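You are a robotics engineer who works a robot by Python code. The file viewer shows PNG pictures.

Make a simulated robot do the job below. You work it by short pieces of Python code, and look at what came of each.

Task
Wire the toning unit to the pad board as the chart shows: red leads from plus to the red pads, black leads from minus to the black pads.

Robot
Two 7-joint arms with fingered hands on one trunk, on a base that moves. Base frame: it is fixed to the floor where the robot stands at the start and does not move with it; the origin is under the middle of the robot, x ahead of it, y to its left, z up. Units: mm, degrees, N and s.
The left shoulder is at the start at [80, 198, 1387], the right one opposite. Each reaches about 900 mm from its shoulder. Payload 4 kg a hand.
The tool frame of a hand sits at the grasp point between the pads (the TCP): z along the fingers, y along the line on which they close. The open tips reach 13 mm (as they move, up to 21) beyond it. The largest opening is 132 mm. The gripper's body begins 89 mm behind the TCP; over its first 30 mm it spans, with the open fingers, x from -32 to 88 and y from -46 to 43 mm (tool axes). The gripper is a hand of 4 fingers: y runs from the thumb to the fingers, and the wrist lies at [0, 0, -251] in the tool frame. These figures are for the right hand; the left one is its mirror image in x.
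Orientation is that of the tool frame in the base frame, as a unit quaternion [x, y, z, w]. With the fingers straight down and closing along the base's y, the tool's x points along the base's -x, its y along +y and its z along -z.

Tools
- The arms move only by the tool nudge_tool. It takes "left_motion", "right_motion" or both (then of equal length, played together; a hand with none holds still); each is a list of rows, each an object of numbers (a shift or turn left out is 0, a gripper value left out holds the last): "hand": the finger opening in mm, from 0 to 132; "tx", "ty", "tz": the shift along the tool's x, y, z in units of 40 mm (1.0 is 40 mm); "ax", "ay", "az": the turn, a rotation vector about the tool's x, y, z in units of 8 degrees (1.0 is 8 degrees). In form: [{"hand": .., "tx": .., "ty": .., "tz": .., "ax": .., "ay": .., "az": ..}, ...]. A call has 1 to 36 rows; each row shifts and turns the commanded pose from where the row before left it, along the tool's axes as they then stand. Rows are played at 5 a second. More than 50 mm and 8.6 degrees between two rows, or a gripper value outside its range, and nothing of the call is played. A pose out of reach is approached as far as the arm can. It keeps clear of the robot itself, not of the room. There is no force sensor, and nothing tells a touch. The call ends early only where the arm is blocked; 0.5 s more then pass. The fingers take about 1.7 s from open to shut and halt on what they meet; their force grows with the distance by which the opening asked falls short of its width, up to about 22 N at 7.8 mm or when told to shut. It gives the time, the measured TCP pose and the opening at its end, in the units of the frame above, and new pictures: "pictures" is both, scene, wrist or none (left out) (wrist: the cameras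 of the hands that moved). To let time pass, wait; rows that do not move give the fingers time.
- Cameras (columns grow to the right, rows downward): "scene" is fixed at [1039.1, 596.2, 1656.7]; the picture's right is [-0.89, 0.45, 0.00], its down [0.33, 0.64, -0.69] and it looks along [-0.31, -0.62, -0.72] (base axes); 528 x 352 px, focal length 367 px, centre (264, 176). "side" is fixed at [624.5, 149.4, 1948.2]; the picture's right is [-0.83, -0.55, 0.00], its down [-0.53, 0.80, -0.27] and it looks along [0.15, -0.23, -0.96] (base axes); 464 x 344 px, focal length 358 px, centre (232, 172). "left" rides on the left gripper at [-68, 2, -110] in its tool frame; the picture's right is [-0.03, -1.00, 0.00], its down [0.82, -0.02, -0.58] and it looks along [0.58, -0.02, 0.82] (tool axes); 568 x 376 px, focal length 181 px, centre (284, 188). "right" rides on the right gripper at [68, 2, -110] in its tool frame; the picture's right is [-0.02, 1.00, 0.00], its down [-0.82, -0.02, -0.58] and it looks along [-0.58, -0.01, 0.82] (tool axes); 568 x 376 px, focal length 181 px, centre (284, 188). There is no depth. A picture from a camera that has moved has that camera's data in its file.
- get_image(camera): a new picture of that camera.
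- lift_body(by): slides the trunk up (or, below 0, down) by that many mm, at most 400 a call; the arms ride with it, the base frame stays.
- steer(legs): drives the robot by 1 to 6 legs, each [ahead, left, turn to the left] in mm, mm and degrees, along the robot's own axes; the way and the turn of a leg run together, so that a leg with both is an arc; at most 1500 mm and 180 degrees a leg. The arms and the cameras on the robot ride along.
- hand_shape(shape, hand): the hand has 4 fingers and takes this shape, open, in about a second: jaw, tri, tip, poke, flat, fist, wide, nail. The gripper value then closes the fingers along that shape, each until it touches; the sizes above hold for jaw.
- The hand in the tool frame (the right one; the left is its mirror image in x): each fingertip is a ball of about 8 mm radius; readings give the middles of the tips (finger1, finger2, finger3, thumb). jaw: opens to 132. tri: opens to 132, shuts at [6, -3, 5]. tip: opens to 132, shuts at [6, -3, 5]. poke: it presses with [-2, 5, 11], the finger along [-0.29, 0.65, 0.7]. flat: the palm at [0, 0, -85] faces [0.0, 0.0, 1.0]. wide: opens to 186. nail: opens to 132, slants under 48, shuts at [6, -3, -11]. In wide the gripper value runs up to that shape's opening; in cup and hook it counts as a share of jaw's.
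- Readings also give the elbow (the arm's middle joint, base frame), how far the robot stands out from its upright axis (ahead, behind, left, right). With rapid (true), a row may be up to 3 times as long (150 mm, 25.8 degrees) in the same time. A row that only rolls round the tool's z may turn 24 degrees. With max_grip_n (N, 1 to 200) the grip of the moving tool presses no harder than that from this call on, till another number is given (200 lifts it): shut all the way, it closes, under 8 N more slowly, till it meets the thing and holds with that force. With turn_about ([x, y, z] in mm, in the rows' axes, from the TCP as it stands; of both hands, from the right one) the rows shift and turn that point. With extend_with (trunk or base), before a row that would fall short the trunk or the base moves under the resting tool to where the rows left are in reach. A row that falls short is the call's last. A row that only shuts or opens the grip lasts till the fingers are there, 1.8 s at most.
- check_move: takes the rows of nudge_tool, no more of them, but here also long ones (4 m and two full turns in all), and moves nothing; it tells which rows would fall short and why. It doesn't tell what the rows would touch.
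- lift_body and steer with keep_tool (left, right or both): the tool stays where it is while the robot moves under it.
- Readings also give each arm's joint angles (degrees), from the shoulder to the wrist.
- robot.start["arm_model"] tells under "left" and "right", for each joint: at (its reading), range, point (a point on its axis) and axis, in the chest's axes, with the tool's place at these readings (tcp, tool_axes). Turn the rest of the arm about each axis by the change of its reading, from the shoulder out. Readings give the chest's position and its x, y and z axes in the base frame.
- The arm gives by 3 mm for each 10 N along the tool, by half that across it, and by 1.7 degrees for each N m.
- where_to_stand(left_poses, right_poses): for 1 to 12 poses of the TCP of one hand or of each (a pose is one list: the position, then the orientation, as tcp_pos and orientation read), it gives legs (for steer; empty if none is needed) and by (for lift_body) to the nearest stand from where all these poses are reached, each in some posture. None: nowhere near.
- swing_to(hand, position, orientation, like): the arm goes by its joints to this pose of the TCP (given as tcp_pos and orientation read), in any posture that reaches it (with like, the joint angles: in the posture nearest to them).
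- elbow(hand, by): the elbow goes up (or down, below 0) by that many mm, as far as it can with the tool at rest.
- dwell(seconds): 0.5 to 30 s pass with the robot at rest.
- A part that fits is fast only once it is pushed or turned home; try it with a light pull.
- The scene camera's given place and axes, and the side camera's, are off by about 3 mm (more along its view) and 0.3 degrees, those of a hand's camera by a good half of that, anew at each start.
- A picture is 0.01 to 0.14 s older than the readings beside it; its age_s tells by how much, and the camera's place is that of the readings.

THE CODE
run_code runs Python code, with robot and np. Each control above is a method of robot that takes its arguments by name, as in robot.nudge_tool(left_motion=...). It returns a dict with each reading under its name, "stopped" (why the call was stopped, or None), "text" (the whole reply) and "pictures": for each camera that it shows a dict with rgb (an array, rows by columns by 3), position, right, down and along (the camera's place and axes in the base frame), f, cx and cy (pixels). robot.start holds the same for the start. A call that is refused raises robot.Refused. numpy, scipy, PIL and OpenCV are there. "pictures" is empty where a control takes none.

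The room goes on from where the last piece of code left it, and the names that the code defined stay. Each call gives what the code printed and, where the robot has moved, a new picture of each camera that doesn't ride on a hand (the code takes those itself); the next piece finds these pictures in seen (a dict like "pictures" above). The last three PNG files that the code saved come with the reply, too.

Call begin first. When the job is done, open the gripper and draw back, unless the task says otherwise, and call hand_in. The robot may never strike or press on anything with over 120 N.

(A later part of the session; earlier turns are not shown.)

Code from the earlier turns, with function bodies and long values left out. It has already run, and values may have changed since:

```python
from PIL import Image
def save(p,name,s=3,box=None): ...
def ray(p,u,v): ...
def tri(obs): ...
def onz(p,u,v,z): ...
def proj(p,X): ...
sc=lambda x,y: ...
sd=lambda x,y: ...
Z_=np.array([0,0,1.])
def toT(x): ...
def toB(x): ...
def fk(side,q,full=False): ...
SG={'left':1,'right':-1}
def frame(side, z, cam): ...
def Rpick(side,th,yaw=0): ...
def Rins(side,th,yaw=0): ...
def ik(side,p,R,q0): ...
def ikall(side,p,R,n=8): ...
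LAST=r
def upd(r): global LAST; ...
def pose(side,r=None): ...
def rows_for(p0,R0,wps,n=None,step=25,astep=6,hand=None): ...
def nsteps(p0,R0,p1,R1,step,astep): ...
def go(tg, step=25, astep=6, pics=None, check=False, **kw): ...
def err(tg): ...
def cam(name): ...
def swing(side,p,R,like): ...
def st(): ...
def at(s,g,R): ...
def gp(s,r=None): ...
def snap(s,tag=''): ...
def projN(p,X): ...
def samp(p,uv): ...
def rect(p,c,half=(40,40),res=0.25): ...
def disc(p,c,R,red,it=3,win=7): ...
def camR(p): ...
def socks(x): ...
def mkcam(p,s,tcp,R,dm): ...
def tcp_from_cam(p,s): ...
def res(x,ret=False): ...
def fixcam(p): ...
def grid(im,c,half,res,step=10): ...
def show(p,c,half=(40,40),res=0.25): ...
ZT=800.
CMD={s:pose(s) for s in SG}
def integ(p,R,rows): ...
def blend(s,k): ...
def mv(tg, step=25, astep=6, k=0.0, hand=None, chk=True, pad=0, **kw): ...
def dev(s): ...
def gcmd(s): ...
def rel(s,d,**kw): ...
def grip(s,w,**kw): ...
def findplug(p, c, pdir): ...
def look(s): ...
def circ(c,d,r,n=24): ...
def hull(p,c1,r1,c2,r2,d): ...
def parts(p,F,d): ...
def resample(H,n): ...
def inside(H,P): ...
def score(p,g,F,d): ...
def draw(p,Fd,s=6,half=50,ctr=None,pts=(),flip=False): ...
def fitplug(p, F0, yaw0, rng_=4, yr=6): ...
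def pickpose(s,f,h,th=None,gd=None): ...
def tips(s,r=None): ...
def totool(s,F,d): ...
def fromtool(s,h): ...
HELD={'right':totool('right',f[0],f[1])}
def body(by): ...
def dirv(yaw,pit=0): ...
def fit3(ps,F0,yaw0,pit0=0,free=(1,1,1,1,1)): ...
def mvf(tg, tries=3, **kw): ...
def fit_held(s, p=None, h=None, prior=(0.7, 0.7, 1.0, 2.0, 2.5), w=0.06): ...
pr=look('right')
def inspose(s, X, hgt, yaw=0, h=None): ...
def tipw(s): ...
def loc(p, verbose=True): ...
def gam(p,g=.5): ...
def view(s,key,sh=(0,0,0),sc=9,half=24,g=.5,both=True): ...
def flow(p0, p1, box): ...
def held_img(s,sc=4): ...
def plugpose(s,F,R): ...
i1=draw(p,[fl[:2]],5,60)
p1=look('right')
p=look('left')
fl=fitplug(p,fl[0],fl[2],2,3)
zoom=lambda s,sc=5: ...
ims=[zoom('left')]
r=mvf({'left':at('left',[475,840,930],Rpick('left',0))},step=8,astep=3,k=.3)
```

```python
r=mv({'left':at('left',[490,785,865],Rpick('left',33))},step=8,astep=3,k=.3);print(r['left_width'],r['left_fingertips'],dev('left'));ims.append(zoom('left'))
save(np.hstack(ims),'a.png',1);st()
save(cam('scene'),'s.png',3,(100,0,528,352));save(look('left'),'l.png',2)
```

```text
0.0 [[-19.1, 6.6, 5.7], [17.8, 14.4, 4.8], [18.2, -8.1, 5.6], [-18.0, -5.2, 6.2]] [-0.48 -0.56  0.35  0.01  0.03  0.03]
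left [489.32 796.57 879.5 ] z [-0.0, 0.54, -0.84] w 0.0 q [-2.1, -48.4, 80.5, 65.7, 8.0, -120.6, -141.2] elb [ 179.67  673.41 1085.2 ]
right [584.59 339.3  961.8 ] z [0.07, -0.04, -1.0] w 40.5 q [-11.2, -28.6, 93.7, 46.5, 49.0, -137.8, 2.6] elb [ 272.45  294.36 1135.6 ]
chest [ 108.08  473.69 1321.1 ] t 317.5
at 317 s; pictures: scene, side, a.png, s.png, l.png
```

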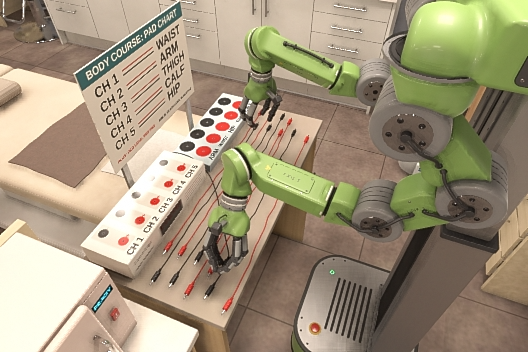

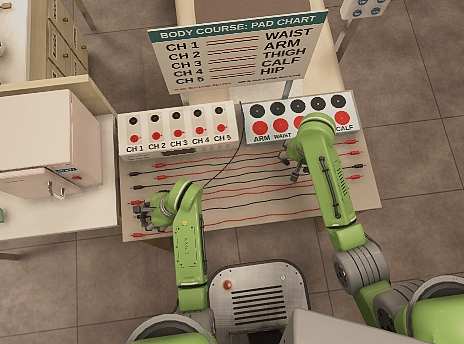

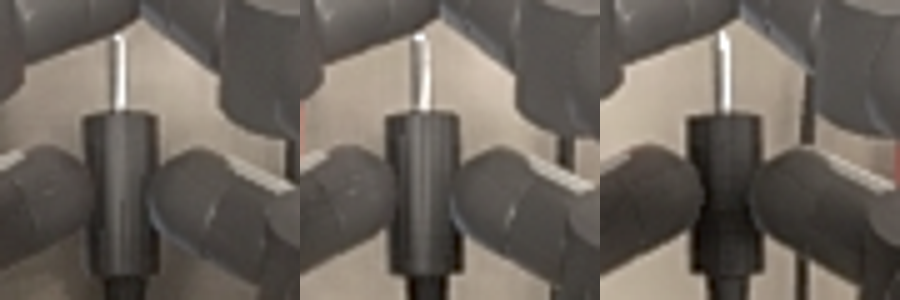

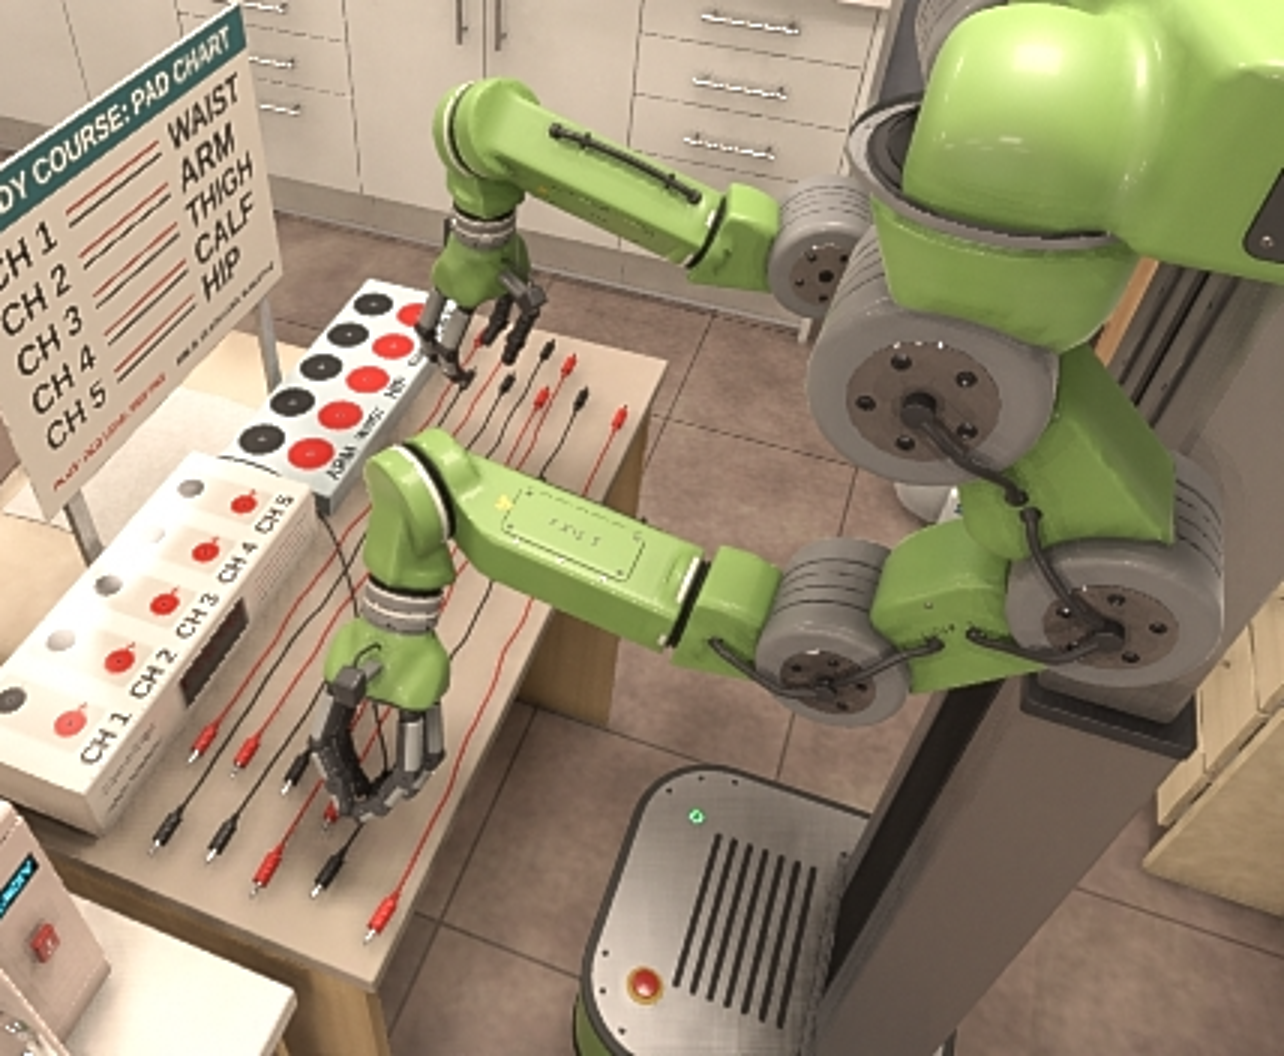

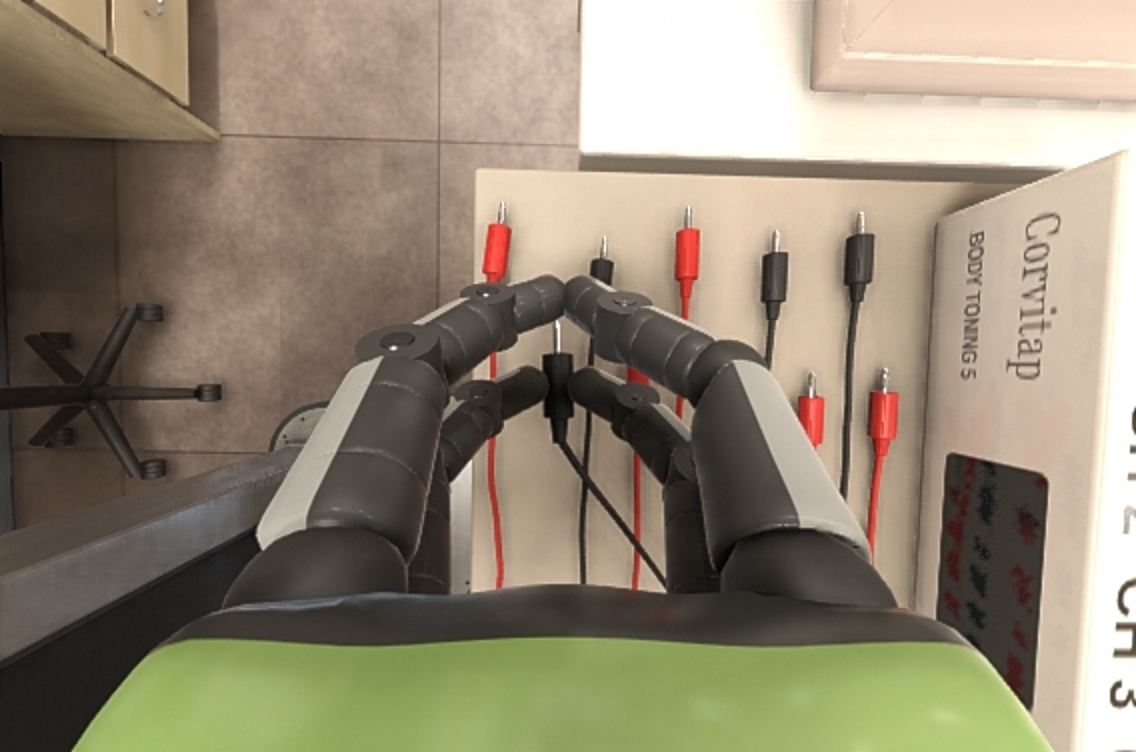

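```python
mv({'left':plugpose('left',[480,778,811],Rpick('left',40))},step=8,astep=3)
i0=zoom('left')
grip('left',24);rel('left',[0,0,25],step=8)
p=look('left');fl=fitplug(p,[480,778],90,5,9);print(fl)
save(np.hstack([i0,draw(p,[fl[:2]],5,30)]),'a.png',1)
body(60)
mvf({'left':at('left',[560,700,950],Rpick('left',35))},step=20,k=.3);st()
```

```text
(array([480.2 , 778.54, 805.7 ]), array([-0.02,  1.  ,  0.  ]), np.float64(91.32476656398676), np.float64(4.224531563287947))
left [559.62 711.6  965.  ] z [-0.0, 0.57, -0.82] w 25.2 q [-15.6, -27.5, 80.7, 43.7, 13.7, -132.1, -122.5] elb [ 260.91  648.89 1166.8 ]
right [ 583.39  340.35 1023.4 ] z [0.07, -0.04, -1.0] w 40.5 q [-11.3, -29.0, 92.6, 46.8, 47.5, -135.6, 1.1] elb [ 269.11  293.42 1198.6 ]
chest [ 107.88  474.52 1389.6 ] t 324.6
at 325 s; pictures: scene, side, a.png
```

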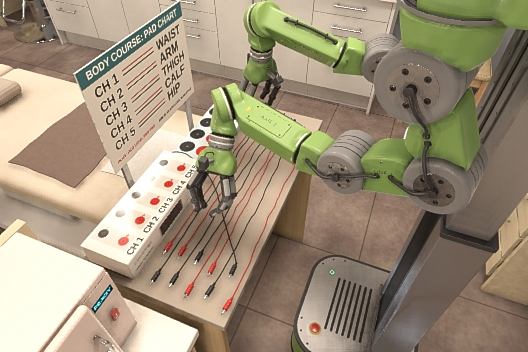

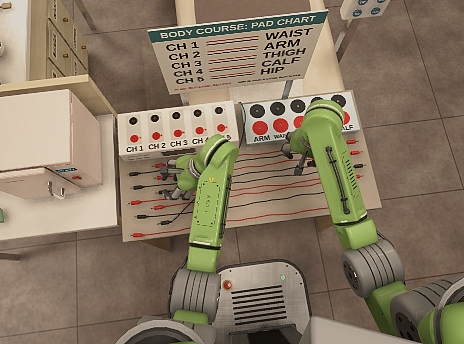

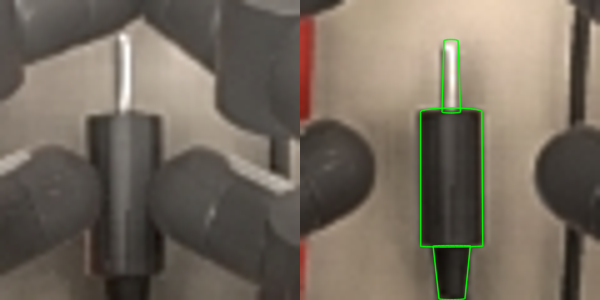

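```python
body(-60)
grip('left',13)
def probe(s,a,l,z0,R,zs):
    mvf({s:at(s,[a,l,z0+25],R)},step=15,astep=4,k=.4)
    mv({s:at(s,[a,l,z0+15],R)},step=5,k=.4)
    out=[]
    for z in zs:
        mv({s:at(s,[a,l,z0+z],R)},step=3);out.append(round(gp(s)[2]-z0,1))
    print('cmd',list(zs),'meas',[float(o) for o in out],LAST[s+'_fingertips'][1:3])
    mv({s:at(s,[a,l,z0+25],R)},step=8)
for th in (70,55,40):
    print(th);probe('left',735,792,874.76,Rpick('left',th,-8),[13,11,10,9,8,7,6])
st()
```

```text
70
cmd [13, 11, 10, 9, 8, 7, 6] meas [12.9, 11.2, 8.2, 8.5, 8.4, 9.2, 9.2] [[17.6, 14.6, 4.6], [18.4, -13.9, 5.2]]
55
cmd [13, 11, 10, 9, 8, 7, 6] meas [11.8, 9.8, 11.0, 9.6, 9.5, 9.4, 9.4] [[17.6, 14.6, 4.6], [18.4, -13.9, 5.2]]
40
cmd [13, 11, 10, 9, 8, 7, 6] meas [13.8, 11.6, 11.4, 11.2, 11.4, 11.4, 11.2] [[17.8, 13.6, 4.8], [18.3, -13.7, 5.3]]
left [737.07 803.54 915.2 ] z [0.09, 0.63, -0.77] w 12.3 q [-3.0, 17.4, 50.9, 23.8, -5.6, -107.0, -150.9] elb [ 404.39  658.93 1134.7 ]
right [584.3  340.48 962.6 ] z [0.07, -0.04, -1.0] w 40.5 q [-11.3, -29.0, 93.7, 46.8, 48.8, -137.5, 2.4] elb [ 272.6   294.23 1138.  ]
chest [ 110.34  472.78 1322.8 ] t 348.4
at 348 s; pictures: scene, side
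```

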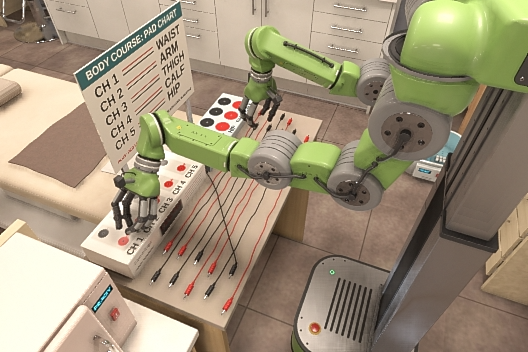

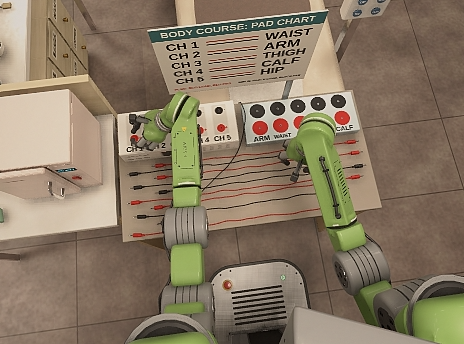

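```python
def drive(da,dl=0):
    r=upd(robot.steer(legs=[[float(da),float(dl),0]]))
    for s in SG: CMD[s]=pose(s)
    print('chest',toT(r['chest position']),r['robot x, y, heading'])
mvf({'left':at('left',[700,790,950],Rpick('left',30)),'right':at('right',[640,300,950],Rins('right',85,-30))},step=15,k=.3)
drive(-70)
def Rdown(s,head):
    # fingers straight down; the pair far from the camera lies toward the heading 'head'
    return frame(s,[0,0,-1],-dirv(head))
mvf({'left':at('left',[600,770,930],Rdown('left',180))},step=15,astep=6,k=.3) if False else None
mvf({'left':at('left',[600,770,930],Rdown('left',0))},step=15,astep=6,k=.3)
mvf({'left':at('left',[490,760,900],Rdown('left',90))},step=15,astep=6,k=.3)
grip('left',132);upd(robot.hand_shape(shape='nail',hand='left'));r=grip('left',22);print(r['left_width'],r['left_fingertips'])
st()
mv({'left':at('left',[480,758,825],Rdown('left',91))},step=10,k=.4)
p=look('left');fl=fitplug(p,fl[0],fl[2],4,3);print(fl,dev('left'))
save(draw(p,[fl[:2]],5,80,pts=tips('left')),'a.png',1)
```

```text
chest [  36.59  473.15 1329.  ] [379.4, 281.5, -48.9]
21.6 [[-18.0, 18.1, -11.9], [18.1, 18.4, -11.4], [17.5, -19.6, -11.0], [-18.2, -18.7, -11.5]]
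left [490.72 742.08 905.6 ] z [-0.0, 0.0, -1.0] w 21.6 q [10.7, -33.8, 96.4, 39.9, 45.9, -128.6, 35.5] elb [ 188.87  682.63 1127.1 ]
right [553.76 310.99 953.1 ] z [0.08, -0.04, -1.0] w 40.5 q [-6.3, -18.7, 91.6, 36.6, 46.0, -133.2, -5.4] elb [ 235.59  288.24 1136.4 ]
chest [  40.46  473.64 1310.3 ] t 365.3
(array([479.04, 778.27, 805.7 ]), array([-0.03,  1.  ,  0.  ]), np.float64(91.6413733184855), np.float64(3.591290043375947)) [ 0.38 -0.01 -0.24  0.01  0.22  0.12]
at 367 s; pictures: scene, side, a.png
```

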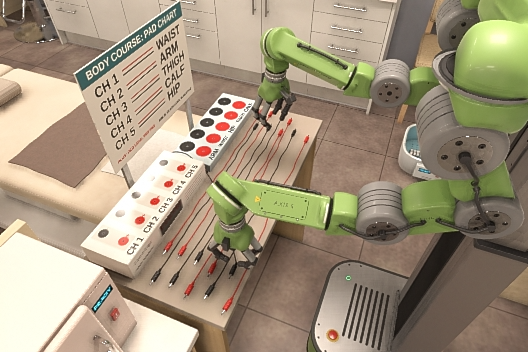

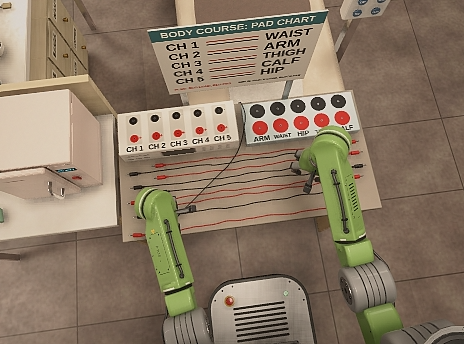

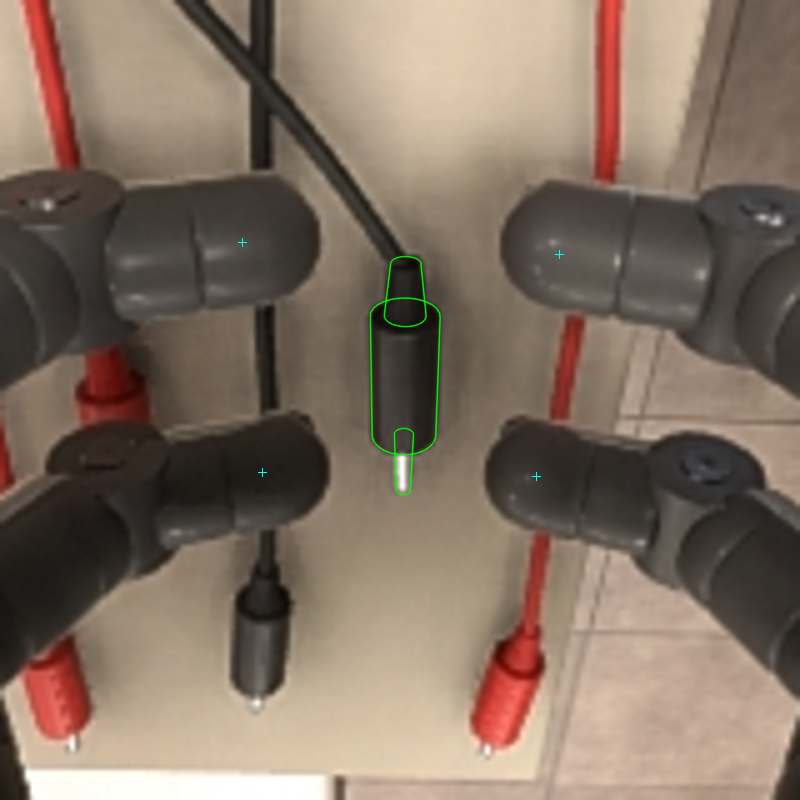

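```python
GN={s:np.array([SG[s]*18,0,-11.]) for s in SG}
def atn(s,g,R): return (np.array(g,float)-R@GN[s],R)
def gpn(s): p,R=pose(s);return p+R@GN[s]
def nailpose(s,f,z,gd=20): g=f[0]-f[1]*gd;return atn(s,[g[0],g[1],ZT+z],Rdown(s,f[2]))
mv({'left':nailpose('left',fl,20)},step=6)
p=look('left');fl=fitplug(p,fl[0],fl[2],2,3);print(fl,dev('left'))
out=[]
for z in (15,13,12,11,10,9,8):
    mv({'left':nailpose('left',fl,z)},step=3);out.append((z,round(float(gpn('left')[2]-ZT),1)))
print(out)
p=look('left');save(draw(p,[fl[:2]],5,60,pts=tips('left')),'a.png',1);print(fitplug(p,fl[0],fl[2],2,3))
```

```text
(array([478.25, 777.73, 805.7 ]), array([-0.02,  1.  ,  0.  ]), np.float64(91.40167846394856), np.float64(3.35264592033442)) [ 0.3  -0.13 -0.4  -0.15 -0.07 -0.08]
[(15, 15.1), (13, 12.7), (12, 11.6), (11, 11.5), (10, 11.8), (9, 11.3), (8, 8.5)]
(array([478.  , 775.46, 805.7 ]), array([-0.03,  1.  ,  0.  ]), np.float64(91.73708413187134), np.float64(3.0343609346667804))
at 373 s; pictures: scene, side, a.png
```

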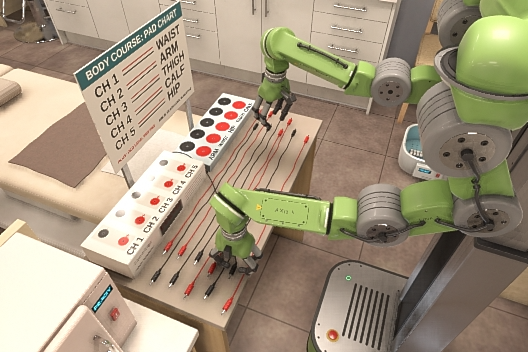

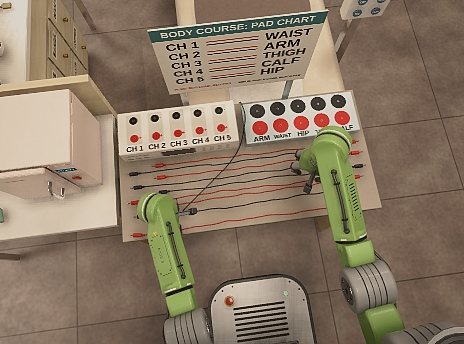

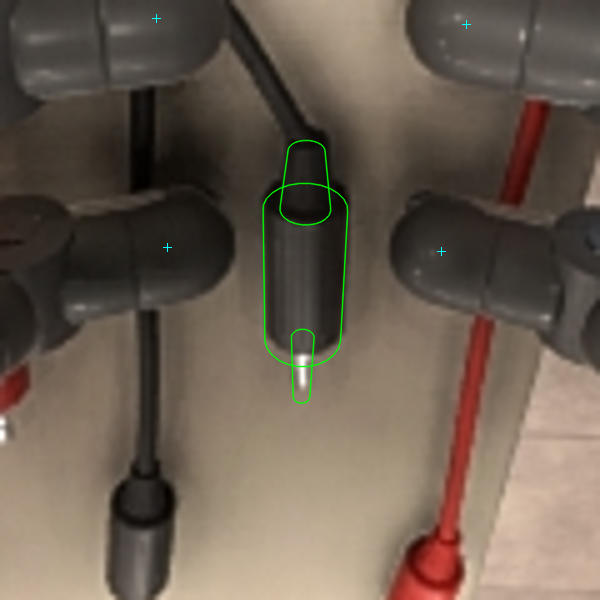

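```python
mv({'left':nailpose('left',fl,10.3)},step=3)
zoomn=lambda s,sc=4:draw(gam(look(s),.7),[],sc,50,ctr=np.array([284,205]))
ims=[zoomn('left')]
r=grip('left',0,max_grip_n=5);print(r['left_width'],r['left_fingertips'],dev('left'));ims.append(zoomn('left'))
HELD['left']=totool('left',fl[0]-Z_*1,fl[1])
r=rel('left',[0,0,24],step=8);print(r['left_width'],r['left_fingertips'],dev('left'));ims.append(zoomn('left'))
save(np.hstack(ims),'a.png',1);print(HELD['left'])
```

```text
0.0 [[-17.9, 7.3, -10.7], [17.2, 12.6, -11.1], [17.2, -14.1, -10.7], [-18.1, -3.6, -10.5]] [ 0.47  1.5   1.4  -0.26 -0.39  0.31]
0.0 [[-17.6, 4.8, -11.2], [18.3, 11.1, -11.0], [18.5, -12.4, -10.7], [-17.2, -3.4, -10.8]] [ 0.89 -0.46 -1.7  -0.22 -0.28  0.31]
(array([38. , -0. , -5.4]), array([ 1., -0.,  0.]))
at 376 s; pictures: scene, side, a.png
```

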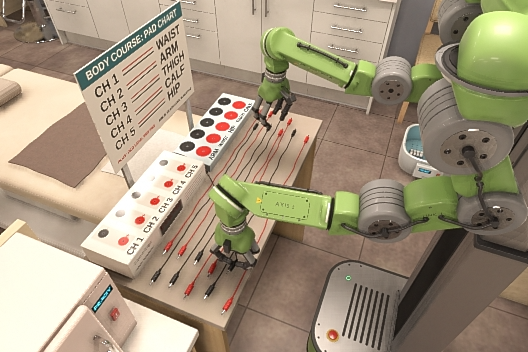

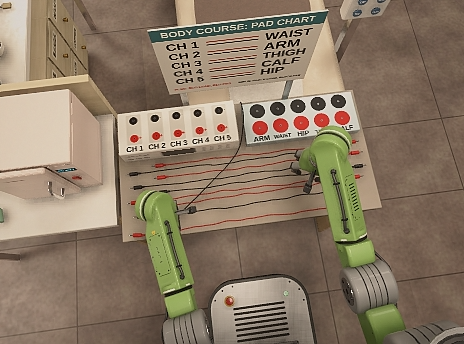

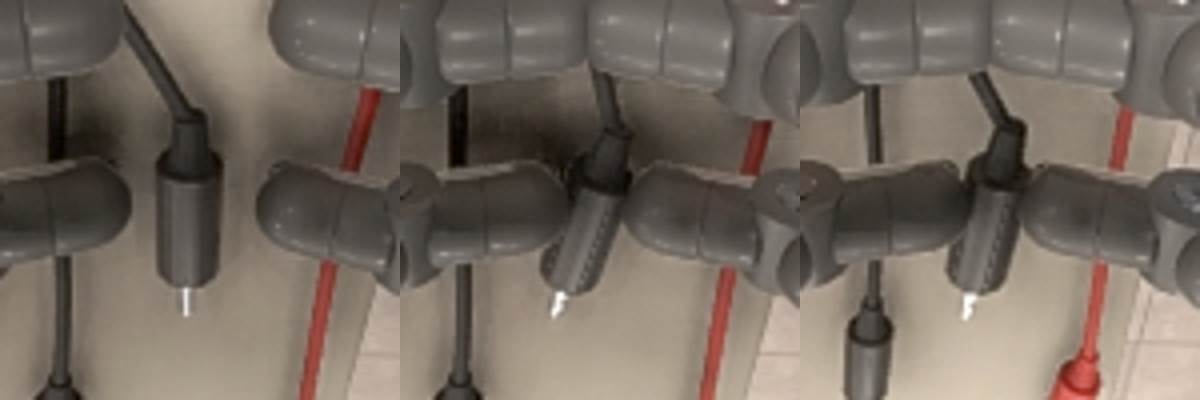

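```python
r=mvf({'left':atn('left',[500,830,930],Rdown('left',105))},step=10,astep=3,k=.3);print(r['left_width'],r['left_fingertips'])
ims=[zoomn('left')]
mvf({'right':at('right',[590,480,960],Rins('right',85,-40))},step=15,astep=4,k=.3);st()
pr=look('right');pl=look('left');ps=cam('scene');pd_=cam('side')
save(np.vstack([pr['rgb'][::-1,::-1],pl['rgb']]),'r.png',1.8);save(ps,'s.png',4,(100,110,320,300));save(ims[0],'a.png',1)
```

```text
0.0 [[-17.6, 4.8, -11.2], [18.3, 11.1, -11.0], [17.6, -12.1, -11.0], [-17.2, -3.4, -10.8]]
left [506.21 811.57 919.  ] z [0.0, -0.0, -1.0] w 0.0 q [20.2, -23.2, 94.3, 32.8, 47.6, -130.5, 42.1] elb [ 215.41  705.54 1135.4 ]
right [578.54 491.77 960.6 ] z [0.06, -0.06, -1.0] w 40.5 q [-27.4, 8.0, 78.9, 18.0, 41.7, -129.4, 22.9] elb [ 290.93  368.66 1168.3 ]
chest [  41.29  474.9  1308.4 ] t 383.3
at 383 s; pictures: scene, side, r.png, s.png, a.png
```

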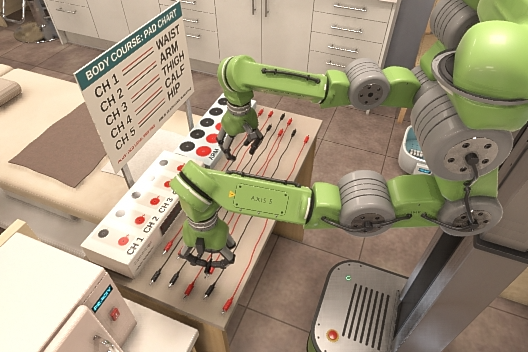

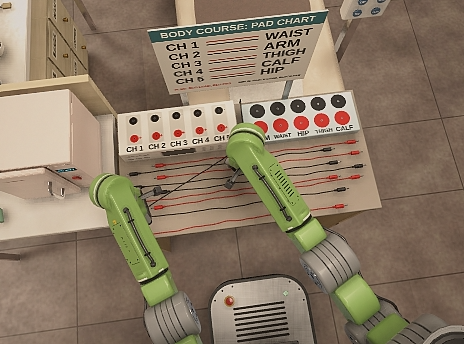

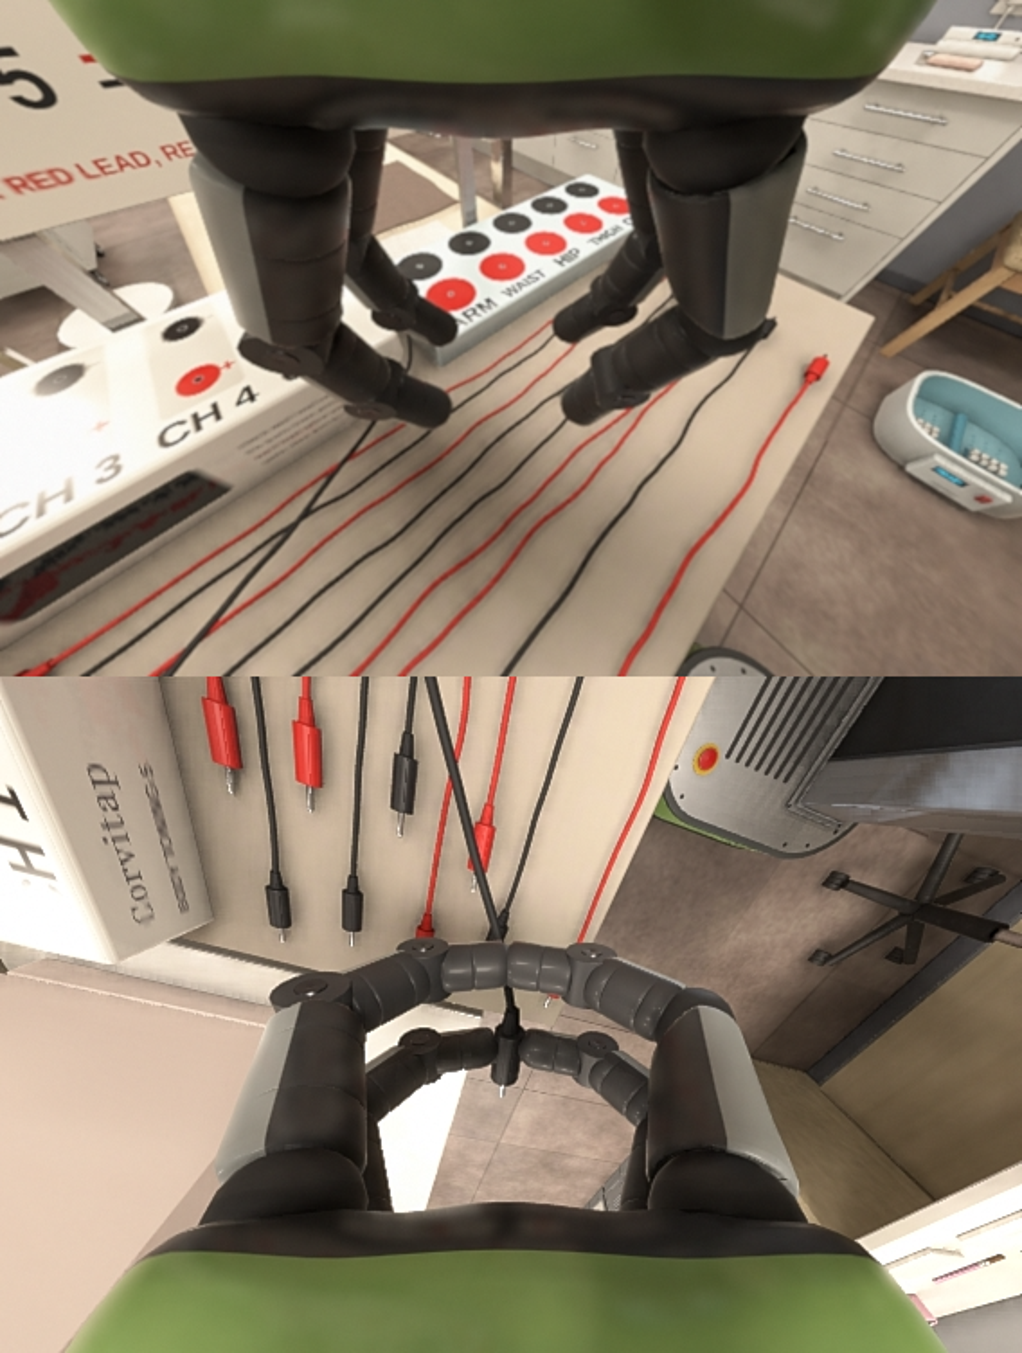

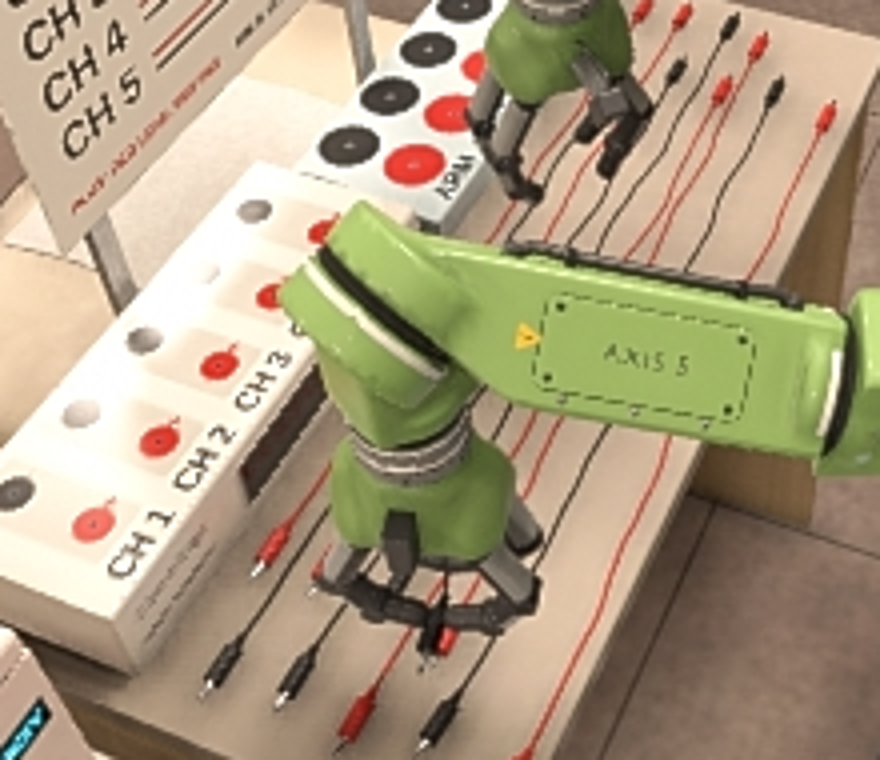

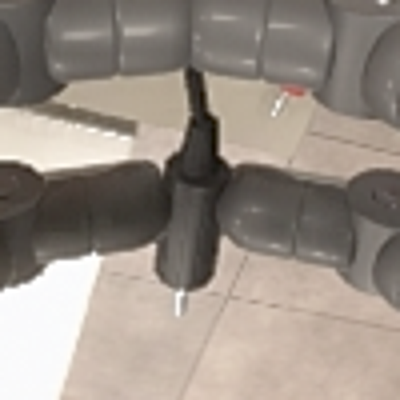

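```python
o,d1=ray(pl,430/1.8,3/1.8);_,d2=ray(pl,500/1.8,258/1.8);nrm=np.cross(d1,d2)
for x_,y_ in [(175,672),(240,590),(303,515),(373,425),(408,350)]:
    o2,d=ray(pr,568-x_/1.8,376-y_/1.8);t=((o-o2)@nrm)/(d@nrm);print(o2+t*d)
```

```text
[596.9  657.86 871.79]
[611.87 633.7  865.31]
[631.51 602.88 853.2 ]
[665.94 547.1  839.05]
[691.97 496.74 861.49]
at 383 s; pictures: none, as the robot has not moved
```

```python
def Rring(tilt=25,head=-58): 
    return frame('right',-Z_*np.cos(np.radians(tilt))+dirv(head+90)*np.sin(np.radians(tilt)),dirv(head))
mvf({'right':(np.array([560,450,960.]),frame('right',[0.2,0,-1],dirv(-140)))},step=15,astep=7,k=.3) if False else None
mvf({'right':(np.array([570,450,960.]),Rins('right',80,45))},step=15,astep=7,k=.3)
mvf({'right':(np.array([580,500,950.]),Rring())},step=15,astep=7,k=.3)
R=Rring();C=np.array([605,645,868.])
mvf({'right':(C-R[:,2]*45,R)},step=15,k=.3);st()
pr=look('right');save(draw(pr,[],3,150,ctr=np.array([284,188]),pts=[C,[597,658,872],[631,603,853]]),'r.png',1)
```

```text
left [504.72 812.6  917.9 ] z [0.0, -0.0, -1.0] w 0.0 q [20.2, -23.3, 93.8, 32.6, 46.8, -129.2, 41.3] elb [ 213.34  705.75 1135.6 ]
right [590.   634.98 909.3 ] z [0.36, 0.22, -0.91] w 40.5 q [-38.4, 8.8, 45.7, 53.2, 27.8, -99.7, -143.1] elb [ 259.88  389.96 1079.  ]
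chest [  39.63  476.34 1313.8 ] t 391.5
at 392 s; pictures: scene, side, r.png
```

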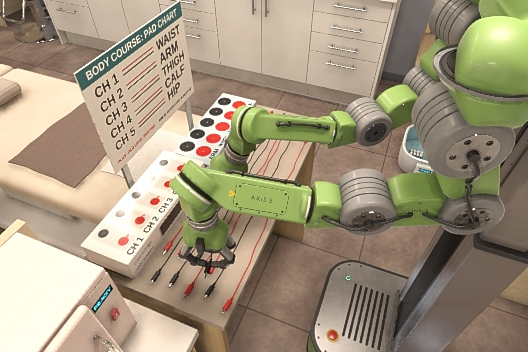

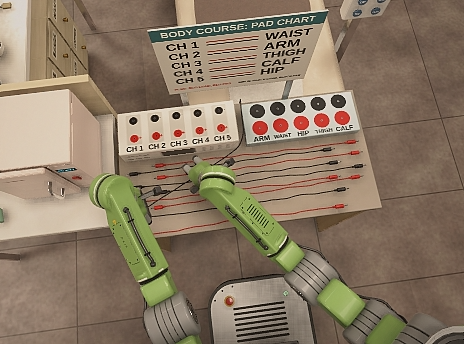

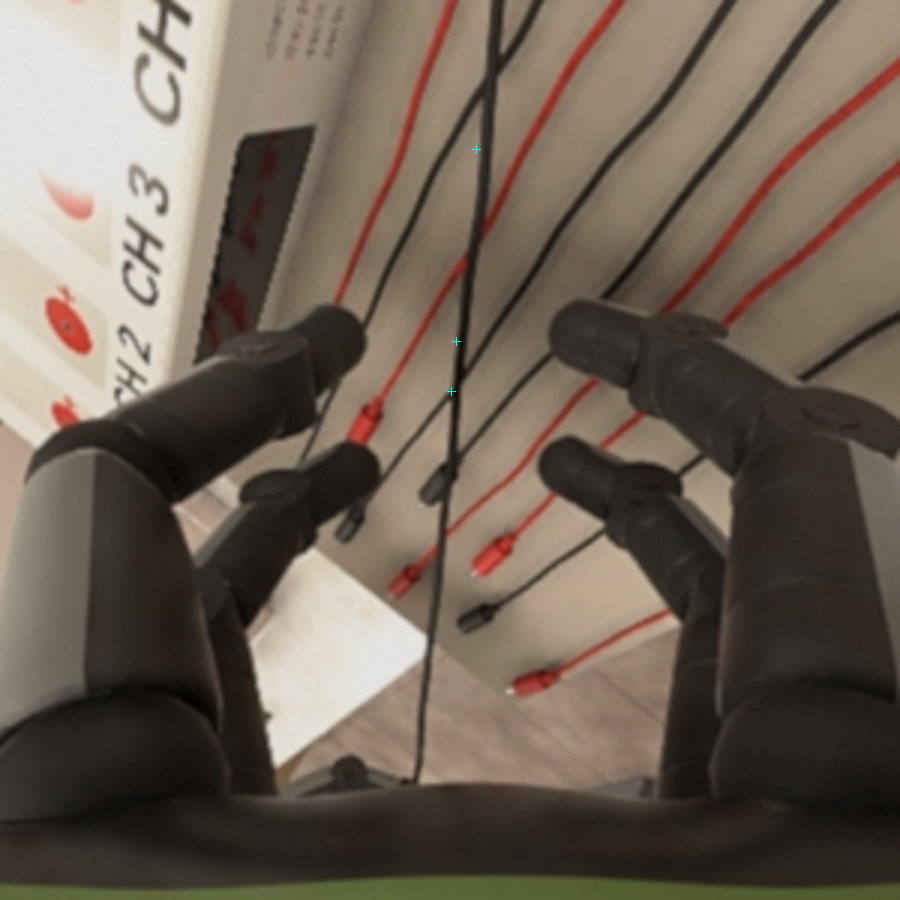

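```python
mv({'right':(C+R[:,2]*22,R)},step=10)
r=grip('right',0,max_grip_n=5);print(r['right_fingertips'])
i1=look('right')['rgb']
mvf({'right':(np.array([600,560,920.]),R),'left':atn('left',[500,810,940],Rdown('left',105))},step=10,k=.3)
mvf({'right':(np.array([600,470,960.]),Rring(20,-40)),'left':atn('left',[500,760,950],Rdown('left',105))},step=10,astep=3,k=.3)
i2=look('right')['rgb'];save(np.vstack([i1,i2]),'r.png',1.6)
save(cam('side'),'s.png',4,(110,70,390,260));st()
```

```text
[[18.1, 7.9, 5.6], [-18.1, 6.9, 5.9], [-17.9, -7.1, 5.5], [17.6, -5.2, 6.1]]
left [504.69 743.06 938.3 ] z [-0.0, 0.0, -1.0] w 0.0 q [10.4, -26.5, 89.8, 46.2, 54.6, -141.2, 59.2] elb [ 205.82  685.66 1125.4 ]
right [601.96 470.09 959.3 ] z [0.22, 0.27, -0.94] w 0.2 q [-16.5, -3.9, 65.0, 54.3, 52.9, -121.4, -168.2] elb [ 263.85  316.94 1100.4 ]
chest [  40.21  474.12 1315.6 ] t 401.1
at 402 s; pictures: scene, side, r.png, s.png
```

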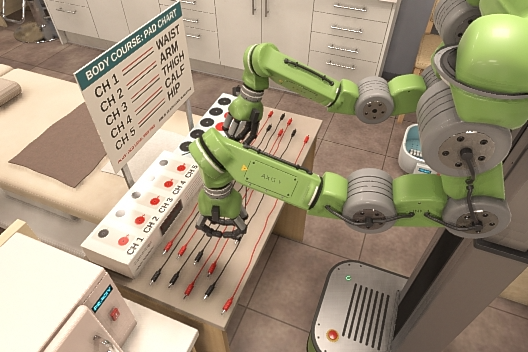

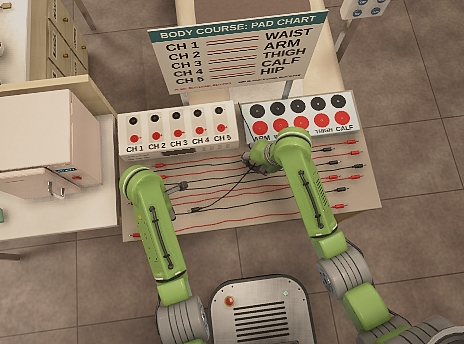

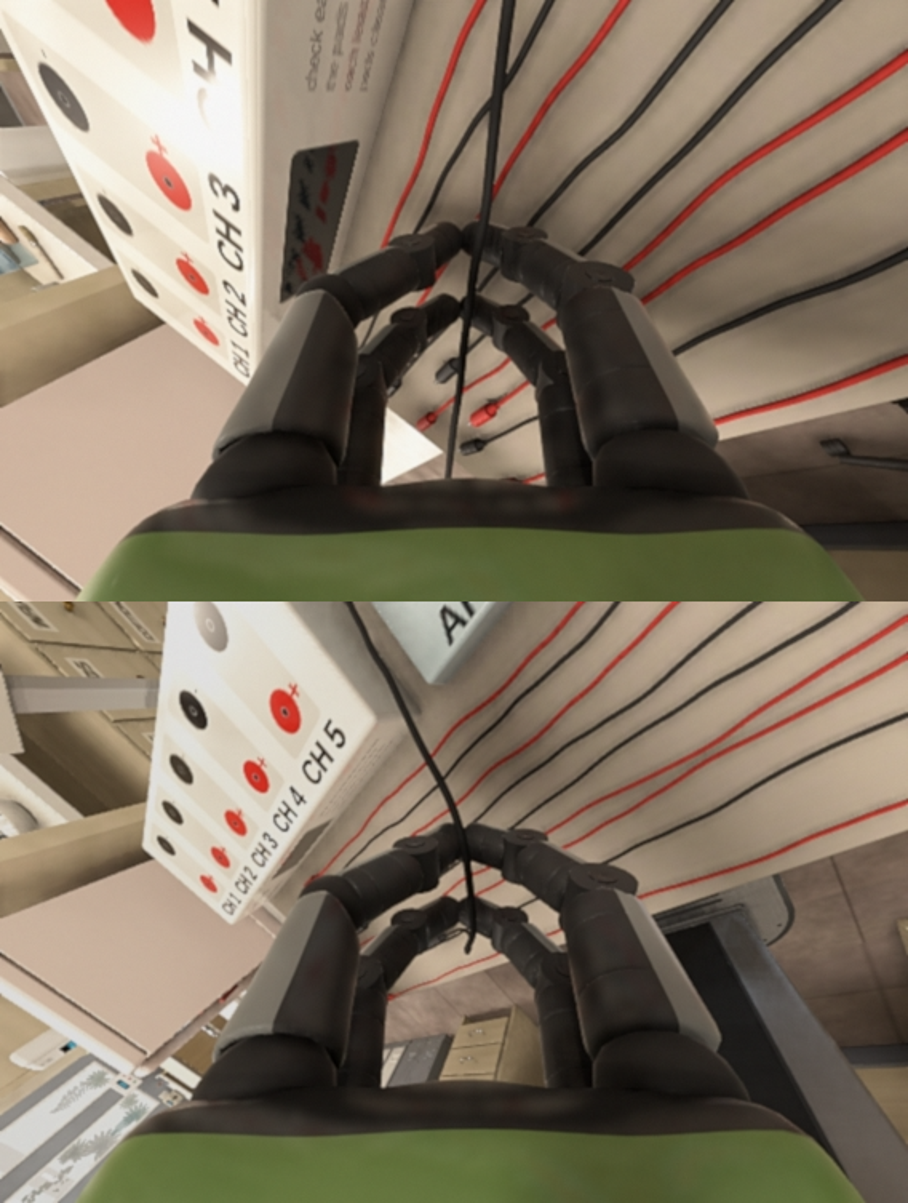

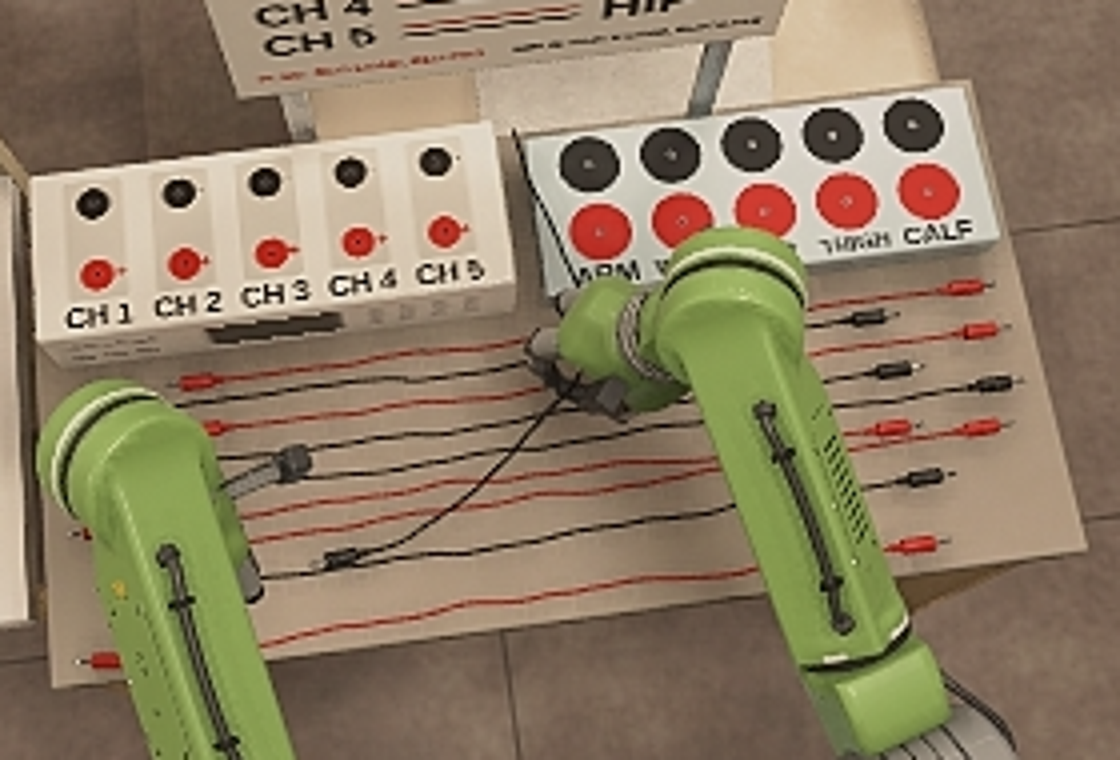

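```python
print(LAST['left_fingertips'])
grip('left',132);upd(robot.hand_shape(shape='jaw',hand='left'));grip('left',90)
body(70);drive(70)
mvf({'left':at('left',[640,680,980],Rins('left',60,-45))},step=15,astep=5,k=.3)
def both(sc=1.8):
    a=gam(look('left'),.8)['rgb'][::-1,::-1];b=np.array(Image.fromarray(cam('side')['rgb']).crop((110,70,394,258)).resize((568,376),Image.BICUBIC));return np.hstack([a,b])
ims=[both()]
mvf({'right':(np.array([725,460,1060.]),Rring(35,-70))},step=8,astep=3,k=.3)
ims.append(both());save(np.vstack(ims),'a.png',1.3);st()
```

```text
[[-17.6, 4.8, -11.2], [18.2, 6.7, -13.0], [18.0, -8.2, -13.1], [-18.1, -4.4, -9.9]]
chest [ 113.99  473.32 1384.3 ] [427.8, 226.7, -49.0]
left [627.61 693.18 976.1 ] z [0.36, -0.36, -0.86] w 89.1 q [17.6, -18.7, 52.6, 79.7, 67.9, -120.2, -104.3] elb [ 254.78  690.   1105.9 ]
right [ 723.59  462.01 1063.3 ] z [0.54, 0.19, -0.82] w 0.2 q [-18.8, -8.0, 63.2, 63.9, 31.7, -100.9, -150.0] elb [ 315.47  318.71 1151.2 ]
chest [ 110.23  473.27 1383.8 ] t 420.1
at 420 s; pictures: scene, side, a.png
```

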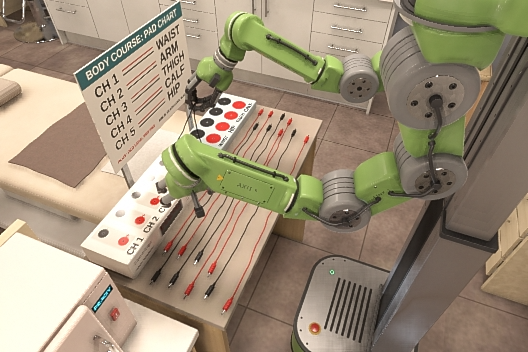

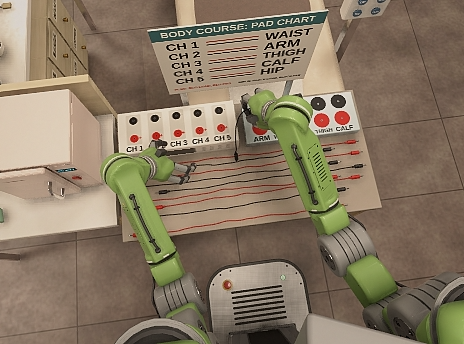

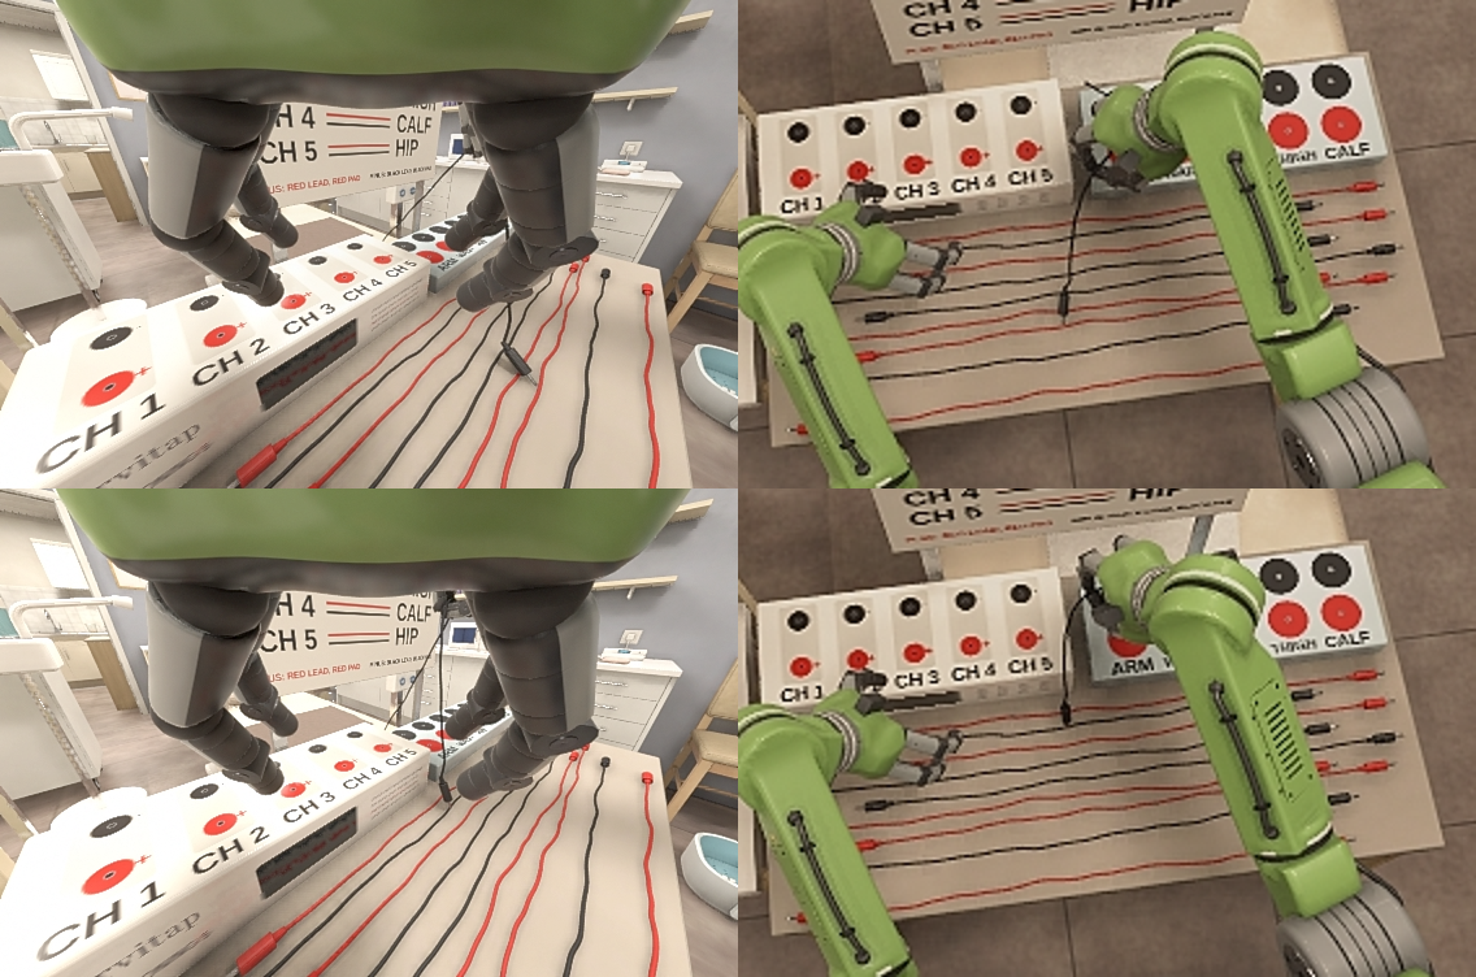

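```python
mvf({'left':at('left',[660,620,1000],Rins('left',50,-50))},step=15,astep=5,k=.3)
def both(): return gam(look('left'),.8)['rgb'][::-1,::-1][60:330,150:450]
ims=[both()]
for z in (1095,1130):
    mvf({'right':(np.array([735,455,z*1.]),Rring(45,-80))},step=7,astep=3,k=.3);ims.append(both())
save(np.hstack(ims),'a.png',1.7);st()
```

```text
left [647.51 631.63 993.6 ] z [0.41, -0.49, -0.77] w 89.1 q [13.3, -17.7, 50.1, 80.4, 71.7, -112.0, -109.1] elb [ 253.93  687.96 1102.6 ]
right [ 733.56  454.27 1130.  ] z [0.69, 0.13, -0.71] w 0.2 q [-21.7, -9.9, 66.6, 69.9, 22.1, -98.9, -140.4] elb [ 307.16  325.   1156.2 ]
chest [ 110.23  473.27 1383.8 ] t 426.0
at 426 s; pictures: scene, side, a.png
```

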